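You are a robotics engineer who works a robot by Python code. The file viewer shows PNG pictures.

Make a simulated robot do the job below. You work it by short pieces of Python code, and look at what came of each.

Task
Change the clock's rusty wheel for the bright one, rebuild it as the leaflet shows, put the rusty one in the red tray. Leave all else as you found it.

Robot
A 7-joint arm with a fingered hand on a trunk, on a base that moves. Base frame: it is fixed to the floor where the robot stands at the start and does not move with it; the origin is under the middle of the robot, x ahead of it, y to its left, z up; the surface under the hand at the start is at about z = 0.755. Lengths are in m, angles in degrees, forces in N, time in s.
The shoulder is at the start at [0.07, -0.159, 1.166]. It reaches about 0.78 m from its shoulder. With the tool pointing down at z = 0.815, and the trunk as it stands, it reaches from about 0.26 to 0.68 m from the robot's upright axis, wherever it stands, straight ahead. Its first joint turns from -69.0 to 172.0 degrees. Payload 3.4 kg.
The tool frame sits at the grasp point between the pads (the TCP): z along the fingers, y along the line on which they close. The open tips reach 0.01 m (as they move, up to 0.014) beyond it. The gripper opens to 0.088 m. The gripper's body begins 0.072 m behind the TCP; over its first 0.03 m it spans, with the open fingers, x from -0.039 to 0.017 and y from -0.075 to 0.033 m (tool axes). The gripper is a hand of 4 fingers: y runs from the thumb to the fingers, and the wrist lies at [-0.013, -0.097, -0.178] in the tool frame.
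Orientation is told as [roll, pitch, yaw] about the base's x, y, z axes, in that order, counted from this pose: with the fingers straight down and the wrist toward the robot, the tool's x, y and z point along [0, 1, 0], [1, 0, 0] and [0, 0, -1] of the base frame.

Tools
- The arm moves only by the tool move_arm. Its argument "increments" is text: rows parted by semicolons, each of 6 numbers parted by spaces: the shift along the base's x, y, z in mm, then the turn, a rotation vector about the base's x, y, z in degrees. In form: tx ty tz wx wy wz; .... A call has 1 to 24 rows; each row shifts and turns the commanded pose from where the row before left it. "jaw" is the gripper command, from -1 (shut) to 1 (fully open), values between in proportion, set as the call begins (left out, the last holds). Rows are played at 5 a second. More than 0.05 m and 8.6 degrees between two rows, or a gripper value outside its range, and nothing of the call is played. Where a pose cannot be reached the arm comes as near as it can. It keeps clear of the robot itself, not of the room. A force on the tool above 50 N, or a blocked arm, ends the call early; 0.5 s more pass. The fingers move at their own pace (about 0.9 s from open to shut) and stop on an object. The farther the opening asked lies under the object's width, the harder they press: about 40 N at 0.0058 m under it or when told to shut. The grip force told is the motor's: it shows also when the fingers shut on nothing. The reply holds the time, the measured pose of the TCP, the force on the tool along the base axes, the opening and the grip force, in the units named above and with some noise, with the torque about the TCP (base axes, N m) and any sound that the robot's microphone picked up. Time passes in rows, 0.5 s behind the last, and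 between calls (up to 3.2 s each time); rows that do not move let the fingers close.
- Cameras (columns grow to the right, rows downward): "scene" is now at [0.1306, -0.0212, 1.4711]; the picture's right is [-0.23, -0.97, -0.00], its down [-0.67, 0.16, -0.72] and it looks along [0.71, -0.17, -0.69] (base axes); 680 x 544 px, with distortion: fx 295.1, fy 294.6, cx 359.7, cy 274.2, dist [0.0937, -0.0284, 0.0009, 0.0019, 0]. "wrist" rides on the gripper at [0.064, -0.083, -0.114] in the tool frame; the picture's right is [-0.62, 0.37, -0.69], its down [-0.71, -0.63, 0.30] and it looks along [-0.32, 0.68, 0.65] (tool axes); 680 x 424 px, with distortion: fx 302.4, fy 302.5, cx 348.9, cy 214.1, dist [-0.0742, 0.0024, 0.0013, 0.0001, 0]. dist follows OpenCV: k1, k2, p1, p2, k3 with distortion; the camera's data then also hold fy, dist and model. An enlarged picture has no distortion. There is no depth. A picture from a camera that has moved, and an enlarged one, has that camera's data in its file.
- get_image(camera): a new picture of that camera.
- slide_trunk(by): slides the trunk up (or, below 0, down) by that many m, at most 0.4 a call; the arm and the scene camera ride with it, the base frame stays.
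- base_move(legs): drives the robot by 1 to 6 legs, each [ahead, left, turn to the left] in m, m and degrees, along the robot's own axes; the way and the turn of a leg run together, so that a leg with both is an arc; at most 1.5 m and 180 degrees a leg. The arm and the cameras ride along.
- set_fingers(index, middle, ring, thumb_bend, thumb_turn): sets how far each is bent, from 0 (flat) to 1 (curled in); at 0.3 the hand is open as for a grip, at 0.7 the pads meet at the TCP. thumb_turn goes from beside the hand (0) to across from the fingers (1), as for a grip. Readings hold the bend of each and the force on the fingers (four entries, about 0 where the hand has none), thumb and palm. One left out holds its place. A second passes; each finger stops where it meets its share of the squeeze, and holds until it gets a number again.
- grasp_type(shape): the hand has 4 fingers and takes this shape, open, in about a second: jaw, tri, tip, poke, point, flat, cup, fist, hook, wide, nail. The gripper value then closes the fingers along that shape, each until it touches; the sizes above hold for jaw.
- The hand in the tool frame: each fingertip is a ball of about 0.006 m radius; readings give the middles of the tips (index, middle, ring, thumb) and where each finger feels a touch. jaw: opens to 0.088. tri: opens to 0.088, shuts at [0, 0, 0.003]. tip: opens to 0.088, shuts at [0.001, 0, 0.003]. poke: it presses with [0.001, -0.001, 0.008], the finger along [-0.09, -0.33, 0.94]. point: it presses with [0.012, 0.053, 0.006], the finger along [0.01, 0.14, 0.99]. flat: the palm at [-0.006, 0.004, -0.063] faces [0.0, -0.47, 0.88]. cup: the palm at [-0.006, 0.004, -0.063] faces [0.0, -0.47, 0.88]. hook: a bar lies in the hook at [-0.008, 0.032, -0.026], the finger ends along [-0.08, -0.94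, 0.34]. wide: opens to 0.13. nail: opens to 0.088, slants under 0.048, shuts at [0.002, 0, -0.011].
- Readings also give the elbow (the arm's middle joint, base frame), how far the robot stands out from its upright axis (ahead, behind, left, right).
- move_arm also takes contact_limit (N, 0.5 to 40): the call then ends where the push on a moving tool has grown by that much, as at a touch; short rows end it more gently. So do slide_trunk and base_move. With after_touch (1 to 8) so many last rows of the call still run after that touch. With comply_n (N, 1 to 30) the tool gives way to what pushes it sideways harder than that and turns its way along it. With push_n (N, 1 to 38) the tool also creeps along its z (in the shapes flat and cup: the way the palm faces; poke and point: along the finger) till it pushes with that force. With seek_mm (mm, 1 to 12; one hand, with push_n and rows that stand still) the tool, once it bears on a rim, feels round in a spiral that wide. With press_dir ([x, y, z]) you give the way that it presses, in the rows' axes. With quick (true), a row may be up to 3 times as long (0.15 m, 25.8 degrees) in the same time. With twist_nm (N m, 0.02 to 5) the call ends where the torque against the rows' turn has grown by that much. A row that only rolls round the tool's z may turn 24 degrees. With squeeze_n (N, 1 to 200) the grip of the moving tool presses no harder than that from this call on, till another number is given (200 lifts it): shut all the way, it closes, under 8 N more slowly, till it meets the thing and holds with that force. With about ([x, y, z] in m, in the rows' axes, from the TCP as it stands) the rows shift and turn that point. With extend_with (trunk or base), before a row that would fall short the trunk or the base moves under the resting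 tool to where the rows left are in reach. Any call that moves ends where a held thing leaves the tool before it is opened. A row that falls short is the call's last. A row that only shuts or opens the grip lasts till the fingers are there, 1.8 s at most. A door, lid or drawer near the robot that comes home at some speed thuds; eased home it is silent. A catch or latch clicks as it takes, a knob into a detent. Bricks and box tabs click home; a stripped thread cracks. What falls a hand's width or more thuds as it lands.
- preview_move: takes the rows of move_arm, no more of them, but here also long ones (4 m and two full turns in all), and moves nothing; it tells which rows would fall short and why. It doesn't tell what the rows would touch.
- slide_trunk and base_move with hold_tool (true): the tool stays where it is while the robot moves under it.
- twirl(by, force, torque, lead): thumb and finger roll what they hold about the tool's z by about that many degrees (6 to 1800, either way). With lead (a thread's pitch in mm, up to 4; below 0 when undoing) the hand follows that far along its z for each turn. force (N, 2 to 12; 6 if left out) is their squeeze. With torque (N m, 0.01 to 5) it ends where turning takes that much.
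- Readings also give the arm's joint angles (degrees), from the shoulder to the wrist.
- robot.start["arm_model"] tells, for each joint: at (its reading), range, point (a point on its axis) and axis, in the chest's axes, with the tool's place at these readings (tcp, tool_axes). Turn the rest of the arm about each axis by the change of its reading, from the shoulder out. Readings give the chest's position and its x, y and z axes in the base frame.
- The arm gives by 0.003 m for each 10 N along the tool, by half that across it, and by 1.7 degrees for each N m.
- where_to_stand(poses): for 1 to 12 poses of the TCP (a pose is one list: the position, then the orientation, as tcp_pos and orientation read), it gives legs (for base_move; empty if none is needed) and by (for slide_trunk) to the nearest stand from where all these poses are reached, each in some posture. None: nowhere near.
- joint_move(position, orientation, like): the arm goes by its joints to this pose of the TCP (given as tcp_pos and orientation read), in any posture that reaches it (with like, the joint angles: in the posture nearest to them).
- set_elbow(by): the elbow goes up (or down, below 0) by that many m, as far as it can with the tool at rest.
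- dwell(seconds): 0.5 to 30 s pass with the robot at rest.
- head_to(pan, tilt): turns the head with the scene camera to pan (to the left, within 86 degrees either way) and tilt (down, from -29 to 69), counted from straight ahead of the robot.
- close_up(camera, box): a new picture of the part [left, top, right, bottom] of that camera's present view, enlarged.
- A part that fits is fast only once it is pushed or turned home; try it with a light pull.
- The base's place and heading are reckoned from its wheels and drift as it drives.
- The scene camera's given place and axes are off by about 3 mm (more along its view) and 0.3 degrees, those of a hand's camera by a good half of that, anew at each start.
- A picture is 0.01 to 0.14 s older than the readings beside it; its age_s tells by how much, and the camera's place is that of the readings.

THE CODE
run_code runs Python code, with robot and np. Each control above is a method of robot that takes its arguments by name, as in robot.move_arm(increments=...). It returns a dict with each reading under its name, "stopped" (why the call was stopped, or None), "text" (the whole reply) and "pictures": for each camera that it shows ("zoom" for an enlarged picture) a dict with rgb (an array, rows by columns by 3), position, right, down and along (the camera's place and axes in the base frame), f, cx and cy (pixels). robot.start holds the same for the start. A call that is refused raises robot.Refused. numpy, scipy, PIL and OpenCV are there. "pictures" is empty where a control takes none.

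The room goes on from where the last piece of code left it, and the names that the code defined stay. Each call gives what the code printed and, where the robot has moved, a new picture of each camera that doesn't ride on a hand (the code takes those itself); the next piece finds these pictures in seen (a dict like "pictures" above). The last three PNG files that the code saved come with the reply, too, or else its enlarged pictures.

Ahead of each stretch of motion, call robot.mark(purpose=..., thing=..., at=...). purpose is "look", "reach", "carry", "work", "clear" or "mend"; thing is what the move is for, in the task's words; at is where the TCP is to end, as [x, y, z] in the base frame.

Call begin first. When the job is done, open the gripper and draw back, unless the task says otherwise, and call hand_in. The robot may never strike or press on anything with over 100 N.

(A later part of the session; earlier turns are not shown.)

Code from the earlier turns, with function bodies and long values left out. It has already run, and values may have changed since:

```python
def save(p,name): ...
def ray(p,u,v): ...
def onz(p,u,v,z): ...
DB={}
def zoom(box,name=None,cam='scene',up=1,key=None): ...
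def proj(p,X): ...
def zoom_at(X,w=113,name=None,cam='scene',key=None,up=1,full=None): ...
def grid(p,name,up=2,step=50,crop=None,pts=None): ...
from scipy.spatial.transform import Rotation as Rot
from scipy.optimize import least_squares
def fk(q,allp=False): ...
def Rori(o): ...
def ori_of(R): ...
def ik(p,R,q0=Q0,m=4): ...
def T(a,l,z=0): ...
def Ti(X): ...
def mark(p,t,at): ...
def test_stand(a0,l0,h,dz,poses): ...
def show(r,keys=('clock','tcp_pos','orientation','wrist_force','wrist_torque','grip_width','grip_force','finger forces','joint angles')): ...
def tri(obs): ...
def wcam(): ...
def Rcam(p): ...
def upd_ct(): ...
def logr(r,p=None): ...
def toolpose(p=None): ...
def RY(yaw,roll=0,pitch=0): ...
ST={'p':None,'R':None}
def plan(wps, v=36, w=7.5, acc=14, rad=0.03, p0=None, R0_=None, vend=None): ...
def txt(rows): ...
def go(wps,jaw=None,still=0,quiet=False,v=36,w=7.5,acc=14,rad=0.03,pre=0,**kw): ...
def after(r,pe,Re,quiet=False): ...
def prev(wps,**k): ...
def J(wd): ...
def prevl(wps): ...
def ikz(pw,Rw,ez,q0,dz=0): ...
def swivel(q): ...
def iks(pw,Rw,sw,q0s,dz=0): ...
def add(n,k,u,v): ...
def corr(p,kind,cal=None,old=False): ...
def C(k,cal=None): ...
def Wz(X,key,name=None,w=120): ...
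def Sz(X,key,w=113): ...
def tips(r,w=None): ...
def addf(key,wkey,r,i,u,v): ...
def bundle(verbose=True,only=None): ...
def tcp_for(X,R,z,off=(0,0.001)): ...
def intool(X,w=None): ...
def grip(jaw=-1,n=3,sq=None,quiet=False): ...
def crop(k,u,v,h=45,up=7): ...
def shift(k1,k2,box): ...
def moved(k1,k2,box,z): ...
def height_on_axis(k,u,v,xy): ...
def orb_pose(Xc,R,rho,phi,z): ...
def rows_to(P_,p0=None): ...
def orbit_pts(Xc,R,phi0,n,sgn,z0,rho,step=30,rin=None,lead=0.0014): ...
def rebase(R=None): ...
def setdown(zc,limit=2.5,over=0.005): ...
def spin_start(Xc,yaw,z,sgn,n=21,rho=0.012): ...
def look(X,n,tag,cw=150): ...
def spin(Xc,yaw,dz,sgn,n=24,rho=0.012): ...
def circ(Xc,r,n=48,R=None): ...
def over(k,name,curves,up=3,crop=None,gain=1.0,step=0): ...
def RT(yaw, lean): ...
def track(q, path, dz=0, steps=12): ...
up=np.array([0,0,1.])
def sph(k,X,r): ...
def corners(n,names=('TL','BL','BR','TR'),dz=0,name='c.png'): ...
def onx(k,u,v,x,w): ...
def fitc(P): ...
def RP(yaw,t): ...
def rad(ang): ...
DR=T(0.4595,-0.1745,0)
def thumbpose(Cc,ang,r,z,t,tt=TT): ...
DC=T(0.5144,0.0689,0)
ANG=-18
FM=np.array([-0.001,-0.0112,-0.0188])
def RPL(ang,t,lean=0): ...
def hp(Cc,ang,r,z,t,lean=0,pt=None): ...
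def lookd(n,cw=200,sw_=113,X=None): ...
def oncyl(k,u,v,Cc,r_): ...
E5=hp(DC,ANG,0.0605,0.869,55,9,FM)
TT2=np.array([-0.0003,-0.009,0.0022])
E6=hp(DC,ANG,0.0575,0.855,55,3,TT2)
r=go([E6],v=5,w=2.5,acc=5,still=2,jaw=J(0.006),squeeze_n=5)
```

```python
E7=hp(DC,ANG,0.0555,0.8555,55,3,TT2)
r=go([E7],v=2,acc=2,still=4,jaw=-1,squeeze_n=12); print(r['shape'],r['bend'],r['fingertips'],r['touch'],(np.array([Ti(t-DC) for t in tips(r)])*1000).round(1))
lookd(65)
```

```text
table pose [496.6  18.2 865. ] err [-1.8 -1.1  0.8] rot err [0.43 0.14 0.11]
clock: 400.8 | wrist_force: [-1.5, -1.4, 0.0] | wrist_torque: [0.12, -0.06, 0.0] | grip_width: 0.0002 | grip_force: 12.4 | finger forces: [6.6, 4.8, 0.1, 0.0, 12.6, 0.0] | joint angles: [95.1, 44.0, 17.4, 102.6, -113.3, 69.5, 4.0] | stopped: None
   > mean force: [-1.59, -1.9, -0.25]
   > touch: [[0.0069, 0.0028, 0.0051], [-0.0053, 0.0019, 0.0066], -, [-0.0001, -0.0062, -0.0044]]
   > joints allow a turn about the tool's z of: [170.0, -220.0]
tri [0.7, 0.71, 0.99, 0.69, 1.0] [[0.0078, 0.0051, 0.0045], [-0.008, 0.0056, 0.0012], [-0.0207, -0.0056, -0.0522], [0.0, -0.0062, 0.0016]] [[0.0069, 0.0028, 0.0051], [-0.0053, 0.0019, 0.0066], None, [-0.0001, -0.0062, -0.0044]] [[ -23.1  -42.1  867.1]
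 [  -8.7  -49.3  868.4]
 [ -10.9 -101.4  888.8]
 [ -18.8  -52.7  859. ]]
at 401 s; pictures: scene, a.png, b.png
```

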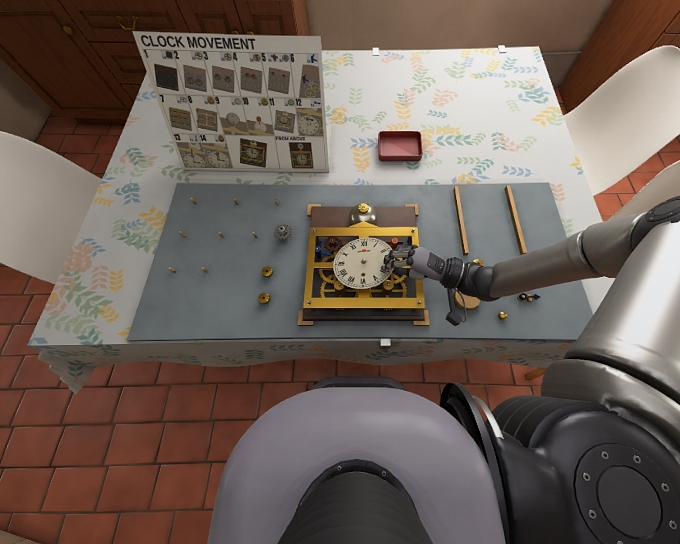

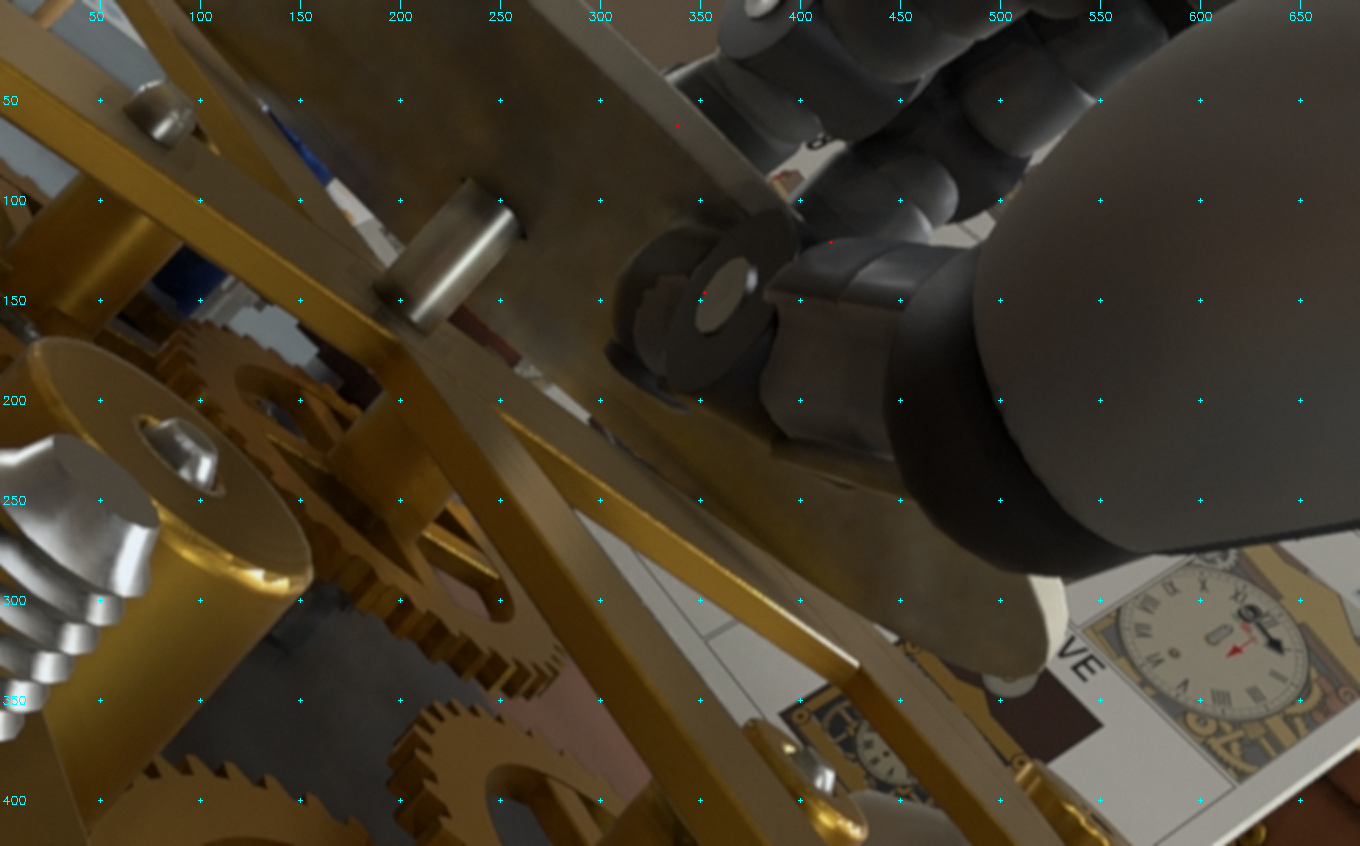

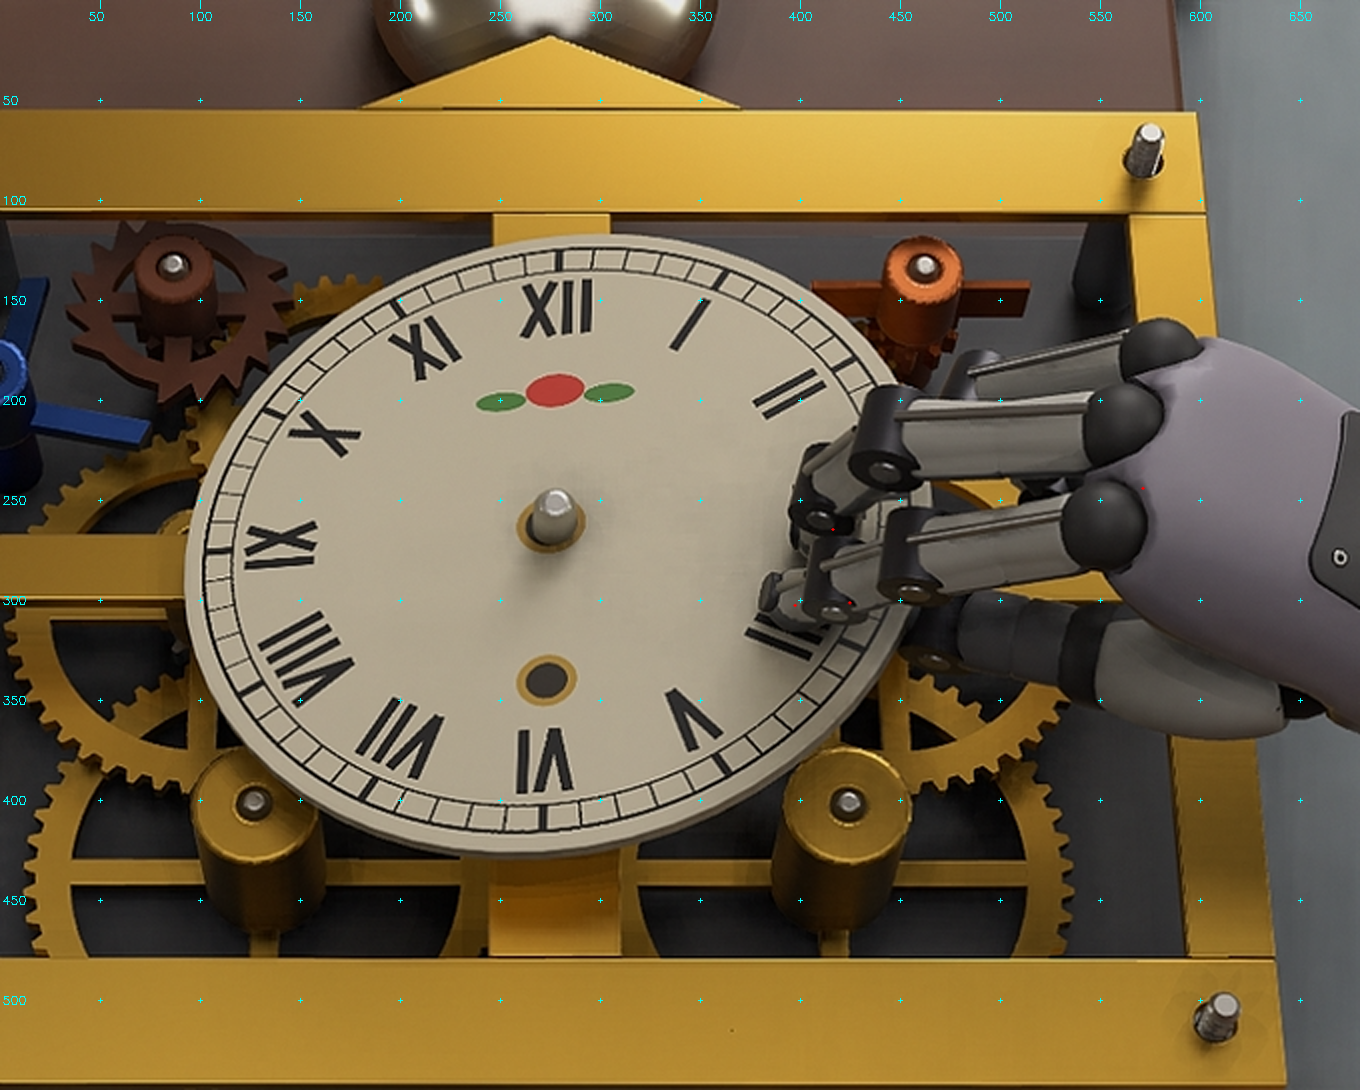

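```python
from scipy.ndimage import map_coordinates, gaussian_filter
TA_=np.c_[T(1,0),T(0,1),[0,0,1.]]
def gray(k,s=0):
    g=DB[k]['rgb'].astype(float).mean(2); return gaussian_filter(g,s) if s else g
def samp(k,X,g): 
    uv=proj(C(k),X); return map_coordinates(g,[uv[:,1],uv[:,0]],order=1,mode='nearest'),uv
ZD=0.8373
D0=onz(C('s58_c'),333.3,275.0,ZD); print(Ti(D0)*1000, Ti(onz(C('s58_c'),333.8,358.8,ZD)-D0)*1000)
gx=np.arange(-68,68.1,0.7)/1000; GX=np.array([(x,y,0) for x in gx for y in gx if 0.022<np.hypot(x,y)<0.0675])
def hp_(g,s): return gaussian_filter(g,s)/np.maximum(gaussian_filter(g,s*5+4),1)
def dialfit(k,X0,R0d,maskfn=None,sig=(4,2,1),verbose=True):
    x=np.zeros(6)
    fs=C(k)['f']/np.linalg.norm(X0-np.array(C(k)['position']))/(C('s58_c')['f']/np.linalg.norm(D0-np.array(C('s58_c')['position'])))
    for s in sig:
        tm,_=samp('s58_c',D0+GX@TA_.T,hp_(gray('s58_c'),s)); g=hp_(gray(k),s*fs)
        m=np.ones(len(GX),bool) if maskfn is None else maskfn(GX)
        P=GX[m]; tm=tm[m]
        def f(x):
            R=Rot.from_rotvec(x[3:]/100).as_matrix()@R0d; return samp(k,X0+x[:3]/1000+P@R.T,g)[0]-tm
        sol=least_squares(f,x,loss='soft_l1',f_scale=0.05,diff_step=None,x_scale=1.0,max_nfev=30,jac=lambda x:np.stack([(f(x+e*0.1)-f(x-e*0.1))/0.2 for e in np.eye(6)],1)); x=sol.x
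    R=Rot.from_rotvec(x[3:]/100).as_matrix()@R0d; X=X0+x[:3]/1000
    n=TA_.T@R[:,2]; rv=Rot.from_matrix(TA_.T@R); 
    tilt=np.degrees(np.arccos(n[2])); hi=np.degrees(np.arctan2(-n[0],n[1]))
    ax=np.cross([0,0,1.],n); Rt_=Rot.from_rotvec(ax/np.linalg.norm(ax)*np.radians(tilt)) if tilt>1e-3 else Rot.identity()
    spin_=np.degrees((Rt_.inv()*rv).as_rotvec()[2])
    if verbose: print('dial centre',(Ti(X)*1000).round(1),'tilt',round(tilt,1),'high side ang',round(hi,1),'spin',round(spin_,1),'rms',round(np.sqrt(np.mean(sol.fun**2)),3))
    return X,R
def dialR(ang,beta,spin=0):
    ax=np.cross(rad(ang),[0,0,1.]); return Rot.from_rotvec(ax*np.radians(beta)).as_matrix()@Rot.from_rotvec([0,0,np.radians(spin)]).as_matrix()@TA_
def dialover(k,X,R,name='a.png',up_=2):
    over(k,name,[circ(X,0.0697,120,R),circ(X,0.005,24,R),circ(X+R@np.array([-0.0343,0,0]),0.004,24,R)],up=up_)
nohand=lambda P: ~((P[:,1]<-0.033)&(P[:,0]>-0.04)&(P[:,0]<0.04))
X,R=dialfit('s65_d',DC+up*0.851,dialR(-35,14),nohand); dialover('s65_d',X,R)
X,R=dialfit('s61_d',DC+up*0.837,dialR(-35,0.1),nohand)
X,R=dialfit('s65_d',DC+up*0.851,dialR(-35,14),nohand)
tp,Rt=toolpose(ST['w']); print('TCP in dial frame',(R.T@(tp-X)*1000).round(1),'thumb',(R.T@(tips(ST['last'])[3]-X)*1000).round(1),'index',(R.T@(tips(ST['last'])[0]-X)*1000).round(1),'middle',(R.T@(tips(ST['last'])[1]-X)*1000).round(1))
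print('post',Ti(onz(C('s65_d'),277.3,251,0.8631))*1000)
```

```text
[514.65538498  68.71668931 837.3       ] [-34.39220824   0.07525802   0.        ]
dial centre [515.2  69.8 851.1] tilt 14.1 high side ang -42.9 spin -0.9 rms 0.034
dial centre [514.5  68.7 837.5] tilt 0.0 high side ang 87.2 spin -0.0 rms 0.011
dial centre [515.2  69.8 851.1] tilt 14.1 high side ang -42.9 spin -0.9 rms 0.034
TCP in dial frame [-19.  -53.3   1.2] thumb [-18.9 -54.2  -5.2] index [-24.8 -45.2   3.9] middle [-10.6 -52.5   6.3]
post [513.78235614  69.24890505 863.1       ]
at 401 s; pictures: a.png
```

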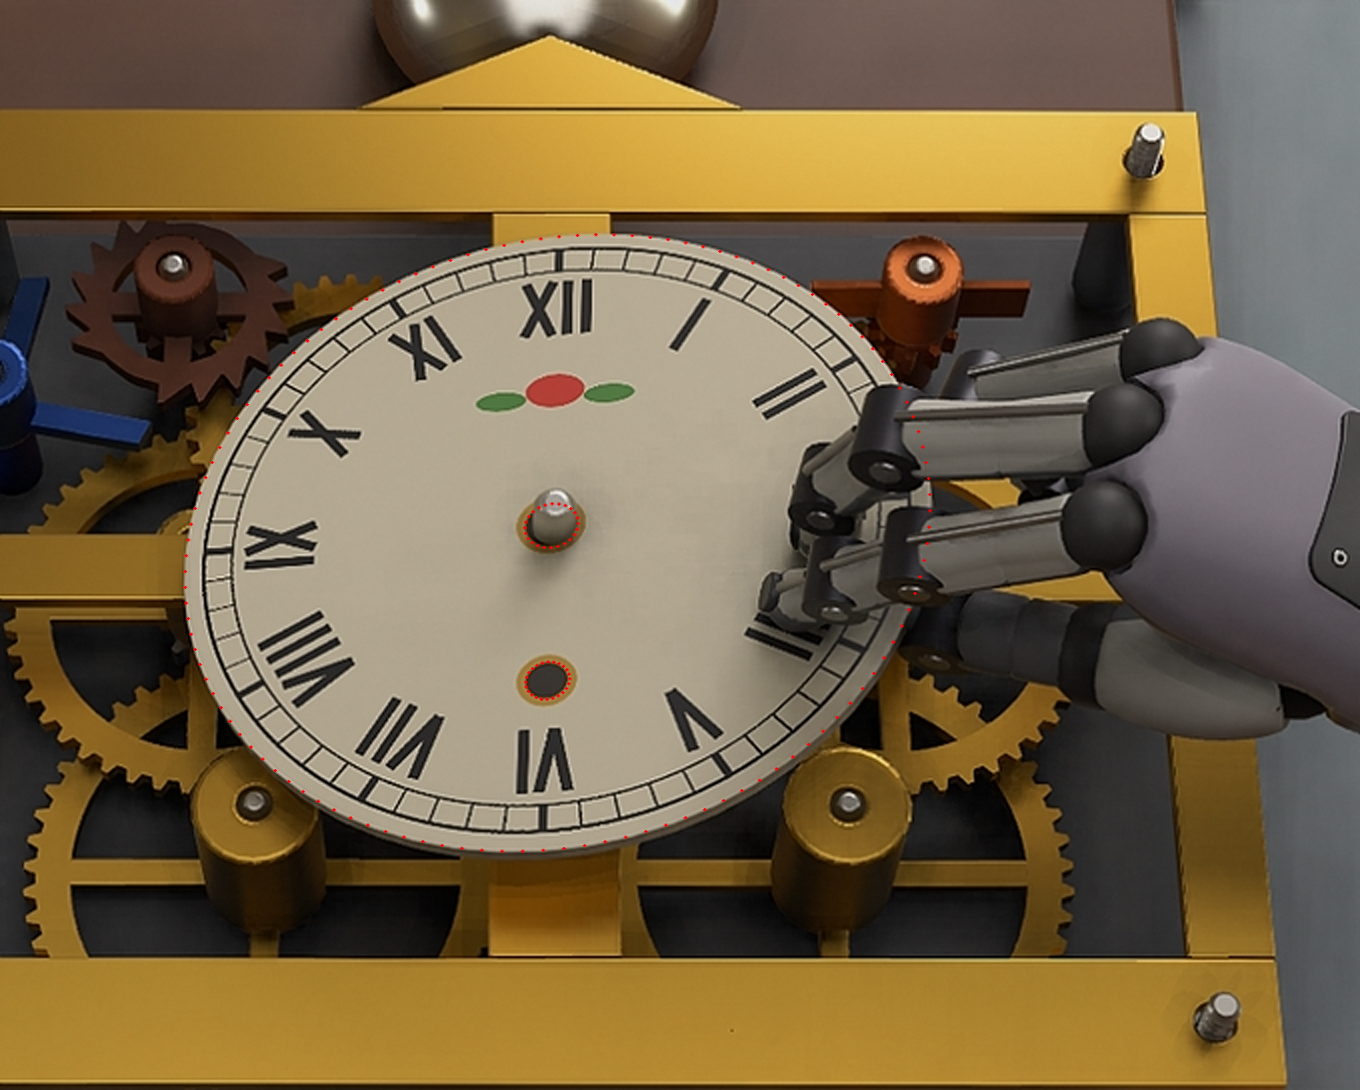

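```python
PS=T(0.5138,0.0692,0); RHO=0.0566; ZF=0.8353
def onpost(ang,b,t=55,lean=0,rho=None,hn=0.0022):
    rho=RHO if rho is None else rho; s,c=np.sin(np.radians(b)),np.cos(np.radians(b))
    return PS+rad(ang)*(rho*c-hn*s)+up*(ZF+(0.0697+rho)*s+(hn+0.001)*c),RPL(ang,t,lean)
wps=[onpost(-12,15.5,55,2),onpost(-4,18.5,55,1),onpost(0,22),onpost(0,27.5)]
print([(Ti(w[0])*1000).round(1) for w in wps]); prev(wps,v=5,w=2.2,acc=3,rad=0.004)
mark('carry','dial',DR+T(-0.012,-0.055,0.785))
r=go(wps,v=5,w=2.2,acc=3,rad=0.004,still=2,contact_limit=7); print(r['fingertips'],r['touch'])
lookd(66)
X,R=dialfit('s66_d',PS+up*0.869,dialR(0,27.5,19),nohand); dialover('s66_d',X,R,'b.png')
tp,Rt=toolpose(ST['w']); print('TCP in dial frame',(R.T@(tp-X)*1000).round(1))
```

```text
[array([502.6,  16.4, 872.1]), array([510.1,  16.4, 878.4]), array([513.8,  17.5, 885.6]), array([513.8,  20. , 896.5])]
12 every row is in reach
fingertips at the last pose, as now bent (base frame): [[0.503, -0.069, 0.898], [0.517, -0.073, 0.899], [0.52, -0.125, 0.922], [0.508, -0.079, 0.889]]
table pose [512.9  19.  896.7] err [-0.9 -1.   0.2] rot err [ 0.19 -0.19 -0.26]
clock: 403.8 | wrist_force: [0.1, 1.2, -1.8] | wrist_torque: [0.01, 0.0, 0.02] | grip_width: 0.0 | grip_force: 11.8 | finger forces: [4.8, 5.2, 0.1, 0.0, 11.1, 0.0] | joint angles: [101.0, 35.3, 14.7, 92.0, -125.0, 78.8, 17.7] | stopped: None
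   > mean force: [0.54, 0.23, -0.71]
   > touch: [[0.0079, 0.0, 0.0041], [-0.0085, 0.0011, 0.0035], -, [0.0002, -0.0034, 0.0016]]
   > joints allow a turn about the tool's z of: [330.0, -220.0]
[[0.0076, 0.0041, 0.0042], [-0.0083, 0.0034, 0.0025], [-0.021, -0.0039, -0.0548], [-0.0011, -0.0061, 0.0019]] [[0.0079, 0.0, 0.0041], [-0.0085, 0.0011, 0.0035], None, [0.0002, -0.0034, 0.0016]]
dial centre [515.4  69.8 869.8] tilt 27.5 high side ang 2.2 spin 17.4 rms 0.051
TCP in dial frame [-19.3 -54.2   0.4]
at 404 s; pictures: scene, a.png, b.png
```

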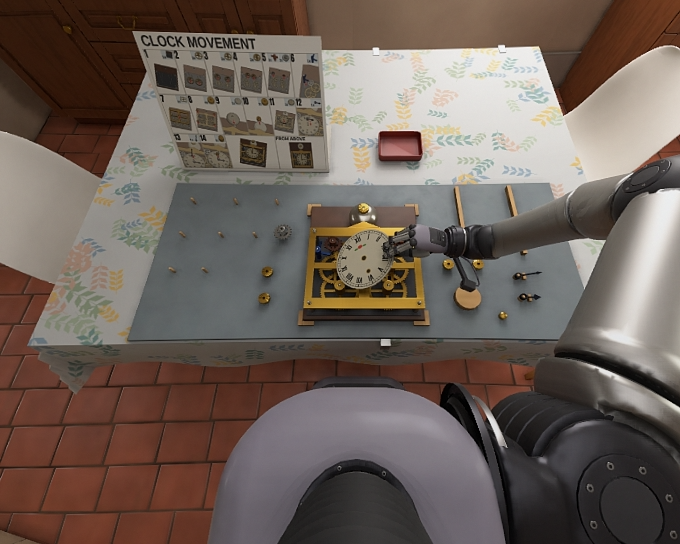

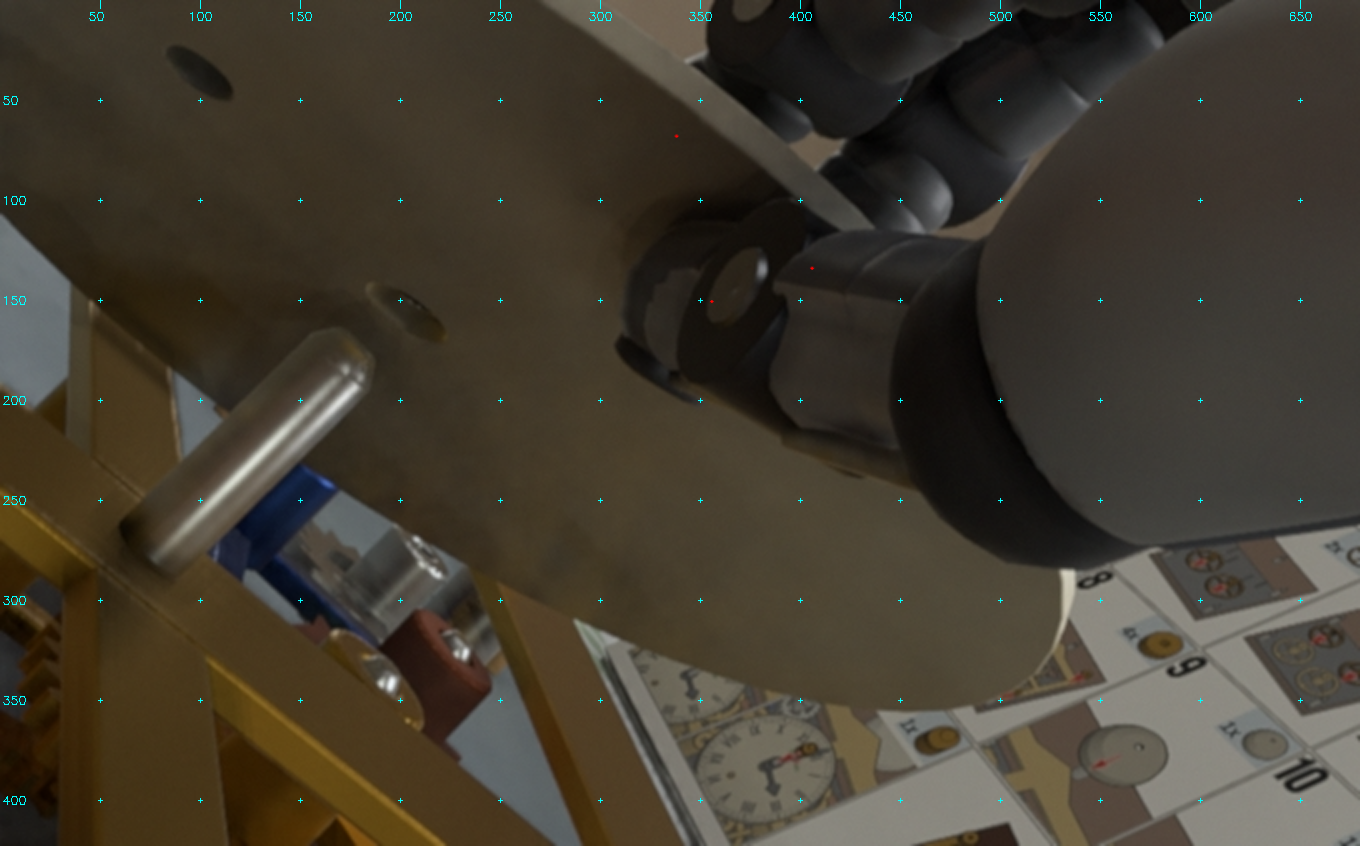

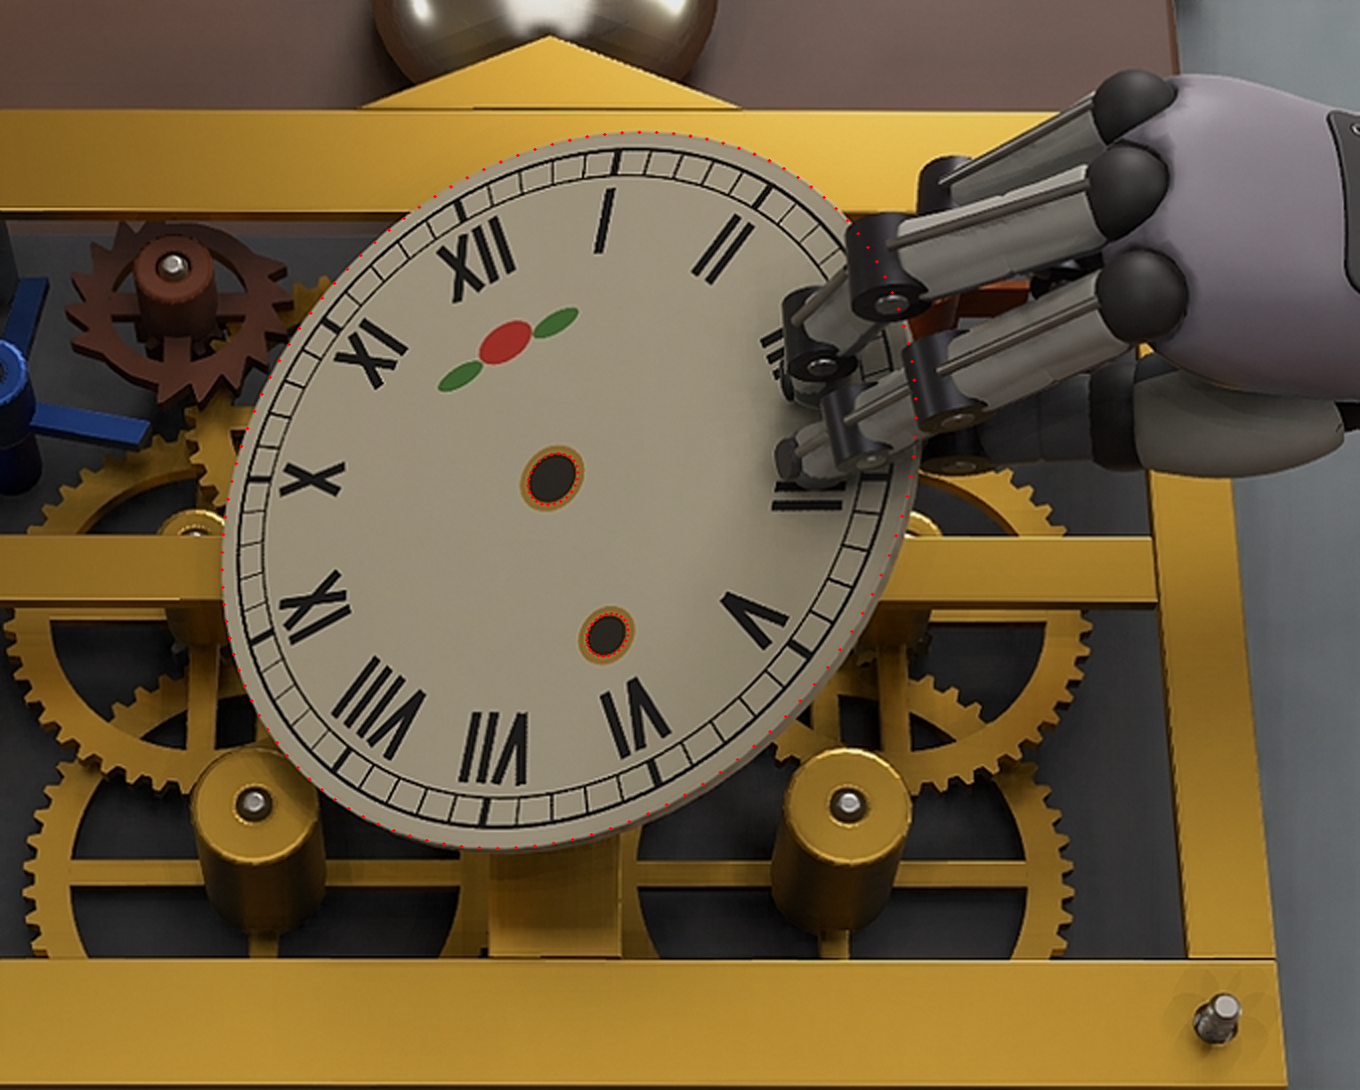

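```python
RHO=0.0575; LL=0.0697+RHO
def arc(Pv,ang,b,t,L=None,hn=0.002,lean=0):
    L=LL if L is None else L; s,c=np.sin(np.radians(b)),np.cos(np.radians(b))
    return Pv+rad(ang)*(L*c-hn*s)+up*(L*s+hn*c),RPL(ang,t,lean)
PV=PS-rad(0)*0.0697*np.cos(np.radians(27.5))+up*ZF
print(Ti(arc(PV,0,27.5,55)[0])*1000,Ti(ST['p'])*1000)
wps=[arc(PV,0,b,t) for b,t in ((35,54),(43,51),(51,47),(59,43),(67,39),(75,35))]
wps.append((wps[-1][0]+up*0.008,None))
PHI=-12; PVR=DR-rad(PHI)*0.0674+up*0.768
c1=(wps[-1][0]+up*0.04,None); c2=arc(PVR+up*0.115,PHI,75,35); 
rest=[arc(PVR,PHI,b,t) for b,t in ((75,35),(60,40),(45,44),(32,47),(21,48))]
print(prevl(wps+[c1,c2]+rest+[hp(DR,PHI,0.058,0.776,42,0,TT2),hp(DR,PHI,0.08,0.776,42,0,TT2)]))
r=go(wps,v=12,w=3,acc=4,rad=0.02,still=3); print(r['fingertips'],r['touch'])
lookd(67,X=PS+T(0,0.04,0.89),sw_=150)
X,R=dialfit('s67_d',PV+rad(0)*0.018+up*0.075,dialR(0,73,17.4),nohand); dialover('s67_d',X,R,'b.png')
tp,Rt=toolpose(ST['w']); print('TCP in dial frame',(R.T@(tp-X)*1000).round(1))
```

```text
[513.8         19.12037432 895.80844527] [513.8         20.01103379 896.45728452]
every row is in reach
table pose [513.  100.3 966.4] err [-0.8  0.2 -0.3] rot err [0.2  0.06 0.08]
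clock: 407.0 | wrist_force: [-0.4, 0.0, -2.3] | wrist_torque: [-0.06, 0.05, 0.02] | grip_width: 0.0 | grip_force: 11.9 | finger forces: [5.0, 7.1, 0.1, 0.1, 12.9, 0.0] | joint angles: [127.2, 25.1, 15.8, 113.3, -117.1, 50.3, 25.8] | stopped: None
   > mean force: [-0.16, 0.04, -2.03]
   > touch: [[0.0077, 0.0014, 0.0031], [-0.0057, 0.0005, 0.0018], -, [0.0004, -0.0015, 0.0035]]
   > joints allow a turn about the tool's z of: [140.0, -140.0]
[[0.0076, 0.0052, 0.0043], [-0.0058, 0.005, 0.0027], [-0.021, -0.0039, -0.0548], [0.0005, -0.0051, 0.0018]] [[0.0077, 0.0014, 0.0031], [-0.0057, 0.0005, 0.0018], None, [0.0004, -0.0015, 0.0035]]
dial centre [501.  113.1 938.5] tilt 76.8 high side ang -8.7 spin 12.1 rms 0.27
TCP in dial frame [  2.4 -32.5  -4.2]
at 407 s; pictures: scene, a.png, b.png
```

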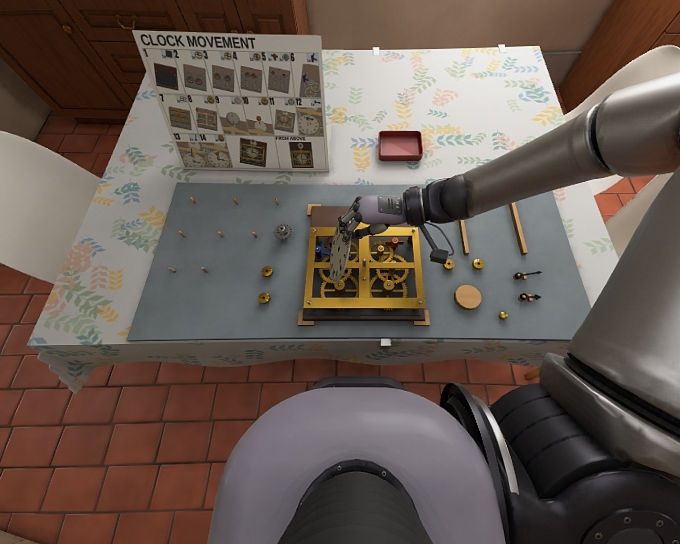

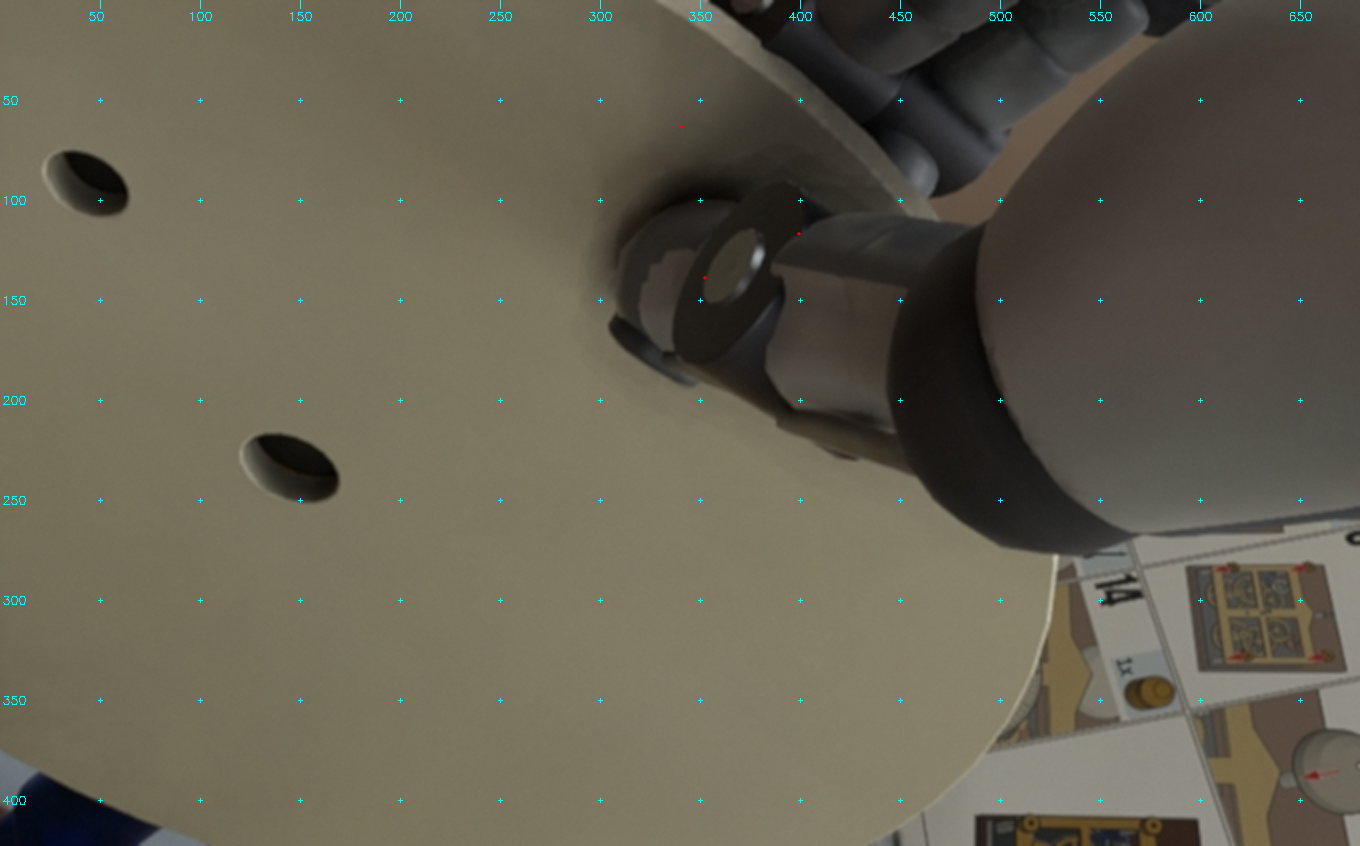

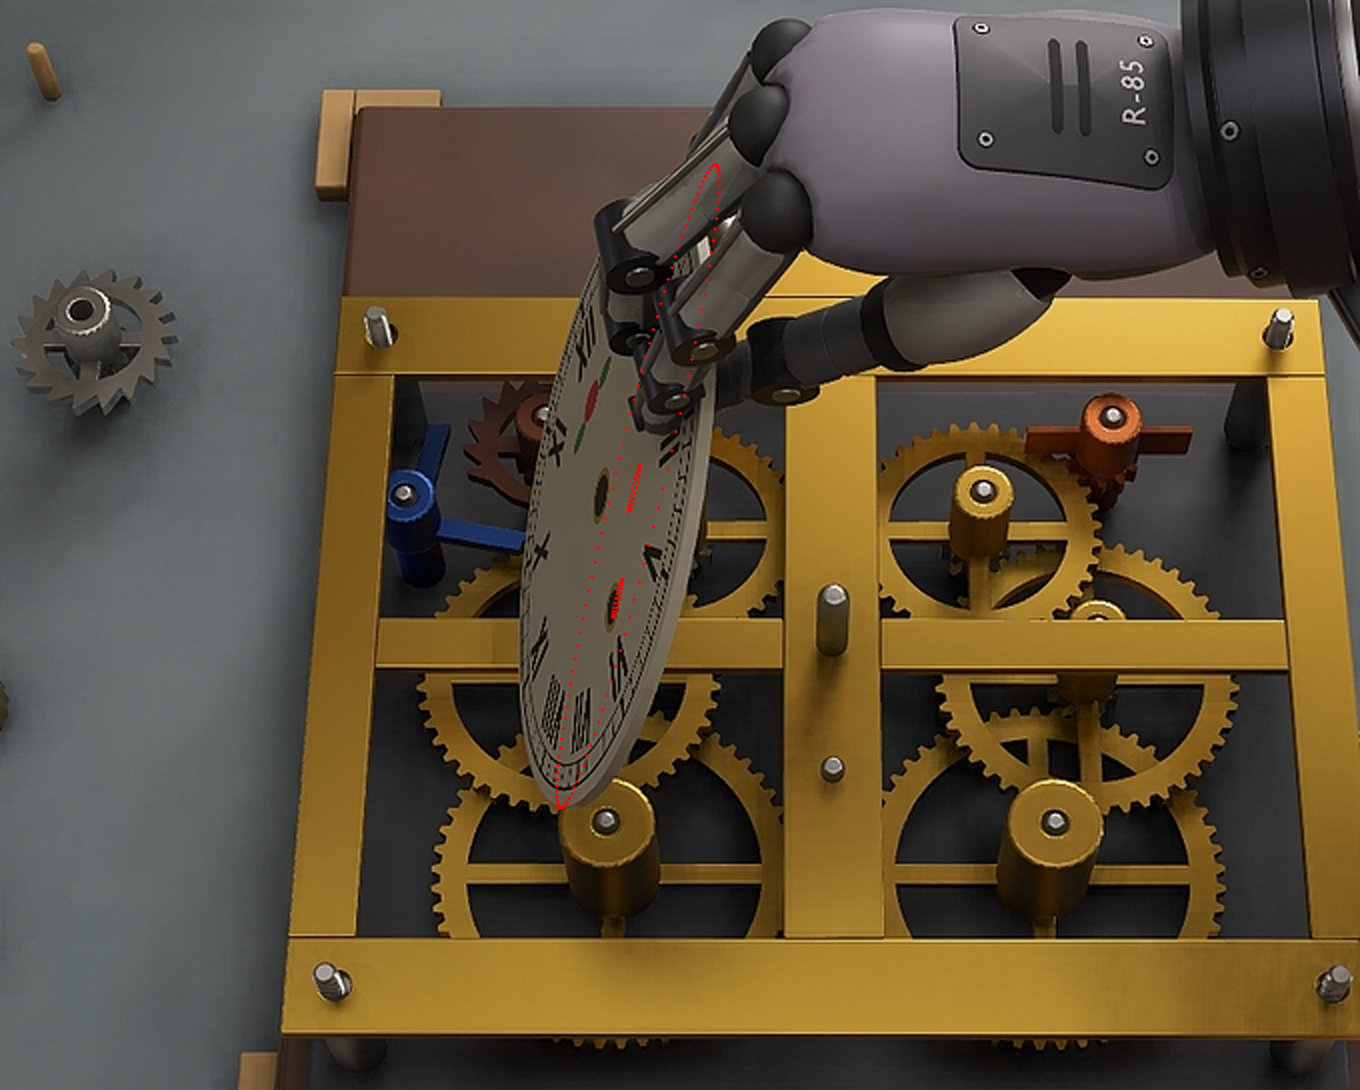

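```python
tp,Rt=toolpose(ST['w'])
def init_from_tcp(ang,b,spin,off=np.array([-0.0193,-0.0542,0.0004])):
    R=dialR(ang,b,spin); return toolpose(ST['w'])[0]-R@off,R
for b in (66,70):
    X,R=dialfit('s67_d',*init_from_tcp(2,b,17.4),nohand,sig=(3,2,1.2))
dialover('s67_d',X,R,'b.png')
print('TCP in dial frame',(R.T@(tp-X)*1000).round(1)); cc=circ(X,0.0697,360,R); print('low point',(Ti(cc[cc[:,2].argmin()])*1000).round(1))
```

```text
dial centre [513.6 122.2 912.1] tilt 69.5 high side ang 0.5 spin 18.4 rms 0.205
dial centre [513.6 122.2 912.1] tilt 69.5 high side ang 0.5 spin 18.4 rms 0.205
TCP in dial frame [-18.8 -55.3  -1.5]
low point [513.5 146.6 846.9]
at 407 s; pictures: b.png
```

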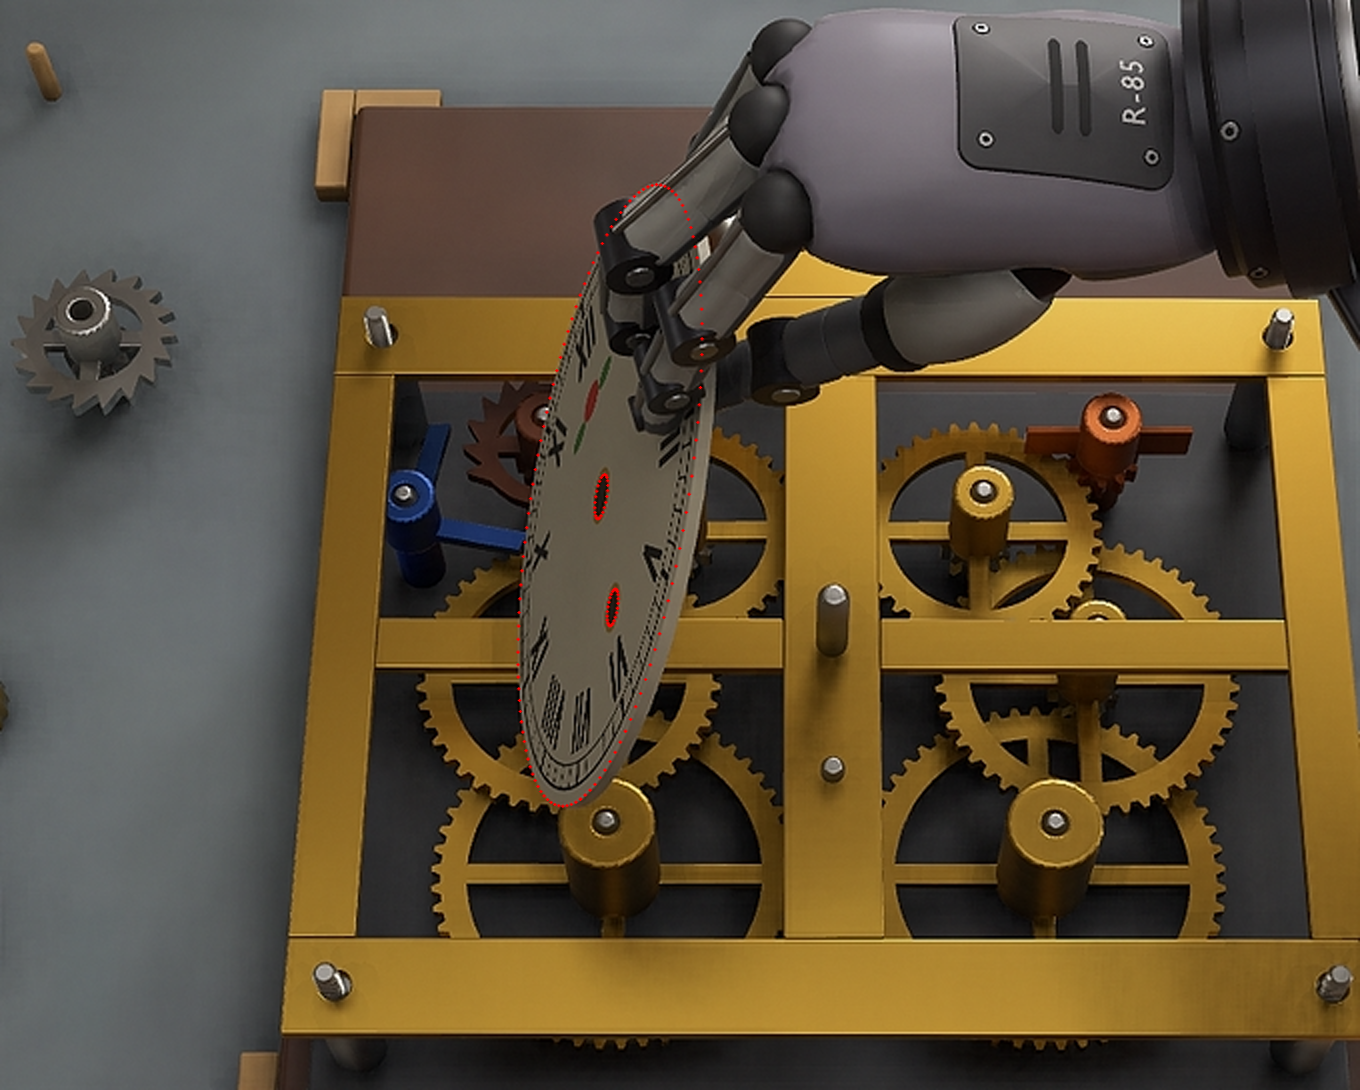

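```python
RHO=0.0584; LL=0.0697+RHO
land=arc(PVR,PHI,69.5,35,hn=-0.0005)
p0=ST['p'].copy()
wps=[(p0+up*0.04,None),(np.r_[land[0][:2],p0[2]+0.04],land[1]),(land[0]+up*0.010,None)]
prev(wps,v=26,acc=5,rad=0.035)
r=go(wps,v=26,acc=5,rad=0.035,still=2); print(r['fingertips'],r['touch'],r['elbow'])
lookd(68,X=PVR+up*0.05+rad(PHI)*0.04,sw_=150)
X,R=dialfit('s68_d',*init_from_tcp(PHI,69.5,18.4+PHI,np.array([-0.0188,-0.0553,-0.0015])),nohand,sig=(3,2,1.2)); dialover('s68_d',X,R,'b.png')
tp,Rt=toolpose(ST['w']); print('TCP in dial frame',(R.T@(tp-X)*1000).round(1)); cc=circ(X,0.0697,360,R); print('low point',(Ti(cc[cc[:,2].argmin()])*1000).round(1),'want',Ti(PVR)*1000)
```

```text
20 every row is in reach
fingertips at the last pose, as now bent (base frame): [[0.422, -0.228, 0.897], [0.435, -0.234, 0.898], [0.433, -0.277, 0.94], [0.426, -0.24, 0.893]]
table pose [ 463.2 -152.8  896.7] err [-0.9  0.1 -1.2] rot err [0.18 0.1  0.32]
clock: 411.6 | wrist_force: [0.8, -0.2, -1.3] | wrist_torque: [-0.04, 0.0, 0.0] | grip_width: 0.0 | grip_force: 12.2 | finger forces: [5.6, 6.3, 0.0, 0.0, 12.6, 0.0] | joint angles: [130.2, 50.9, -17.8, 101.2, -138.2, 71.5, 20.5] | stopped: None
   > mean force: [0.19, -0.2, -2.02]
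   > touch: [[0.0086, 0.0023, 0.0026], [-0.0081, 0.0006, 0.0005], -, [0.001, -0.0023, 0.0015]]
   > joints allow a turn about the tool's z of: [350.0, -220.0]
[[0.0076, 0.0052, 0.0043], [-0.0081, 0.0043, 0.0016], [-0.021, -0.0039, -0.0548], [0.0006, -0.0063, 0.0031]] [[0.0086, 0.0023, 0.0026], [-0.0081, 0.0006, 0.0005], None, [0.001, -0.0023, 0.0015]] [0.2662, -0.3547, 1.2584]
dial centre [ 468.9 -131.6  844. ] tilt 69.4 high side ang -19.2 spin 1.7 rms 0.088
TCP in dial frame [-18.9 -53.8  -2. ]
low point [ 477.1 -108.5  778.7] want [ 473.51324796 -108.57285171  768.        ]
at 412 s; pictures: scene, a.png, b.png
```

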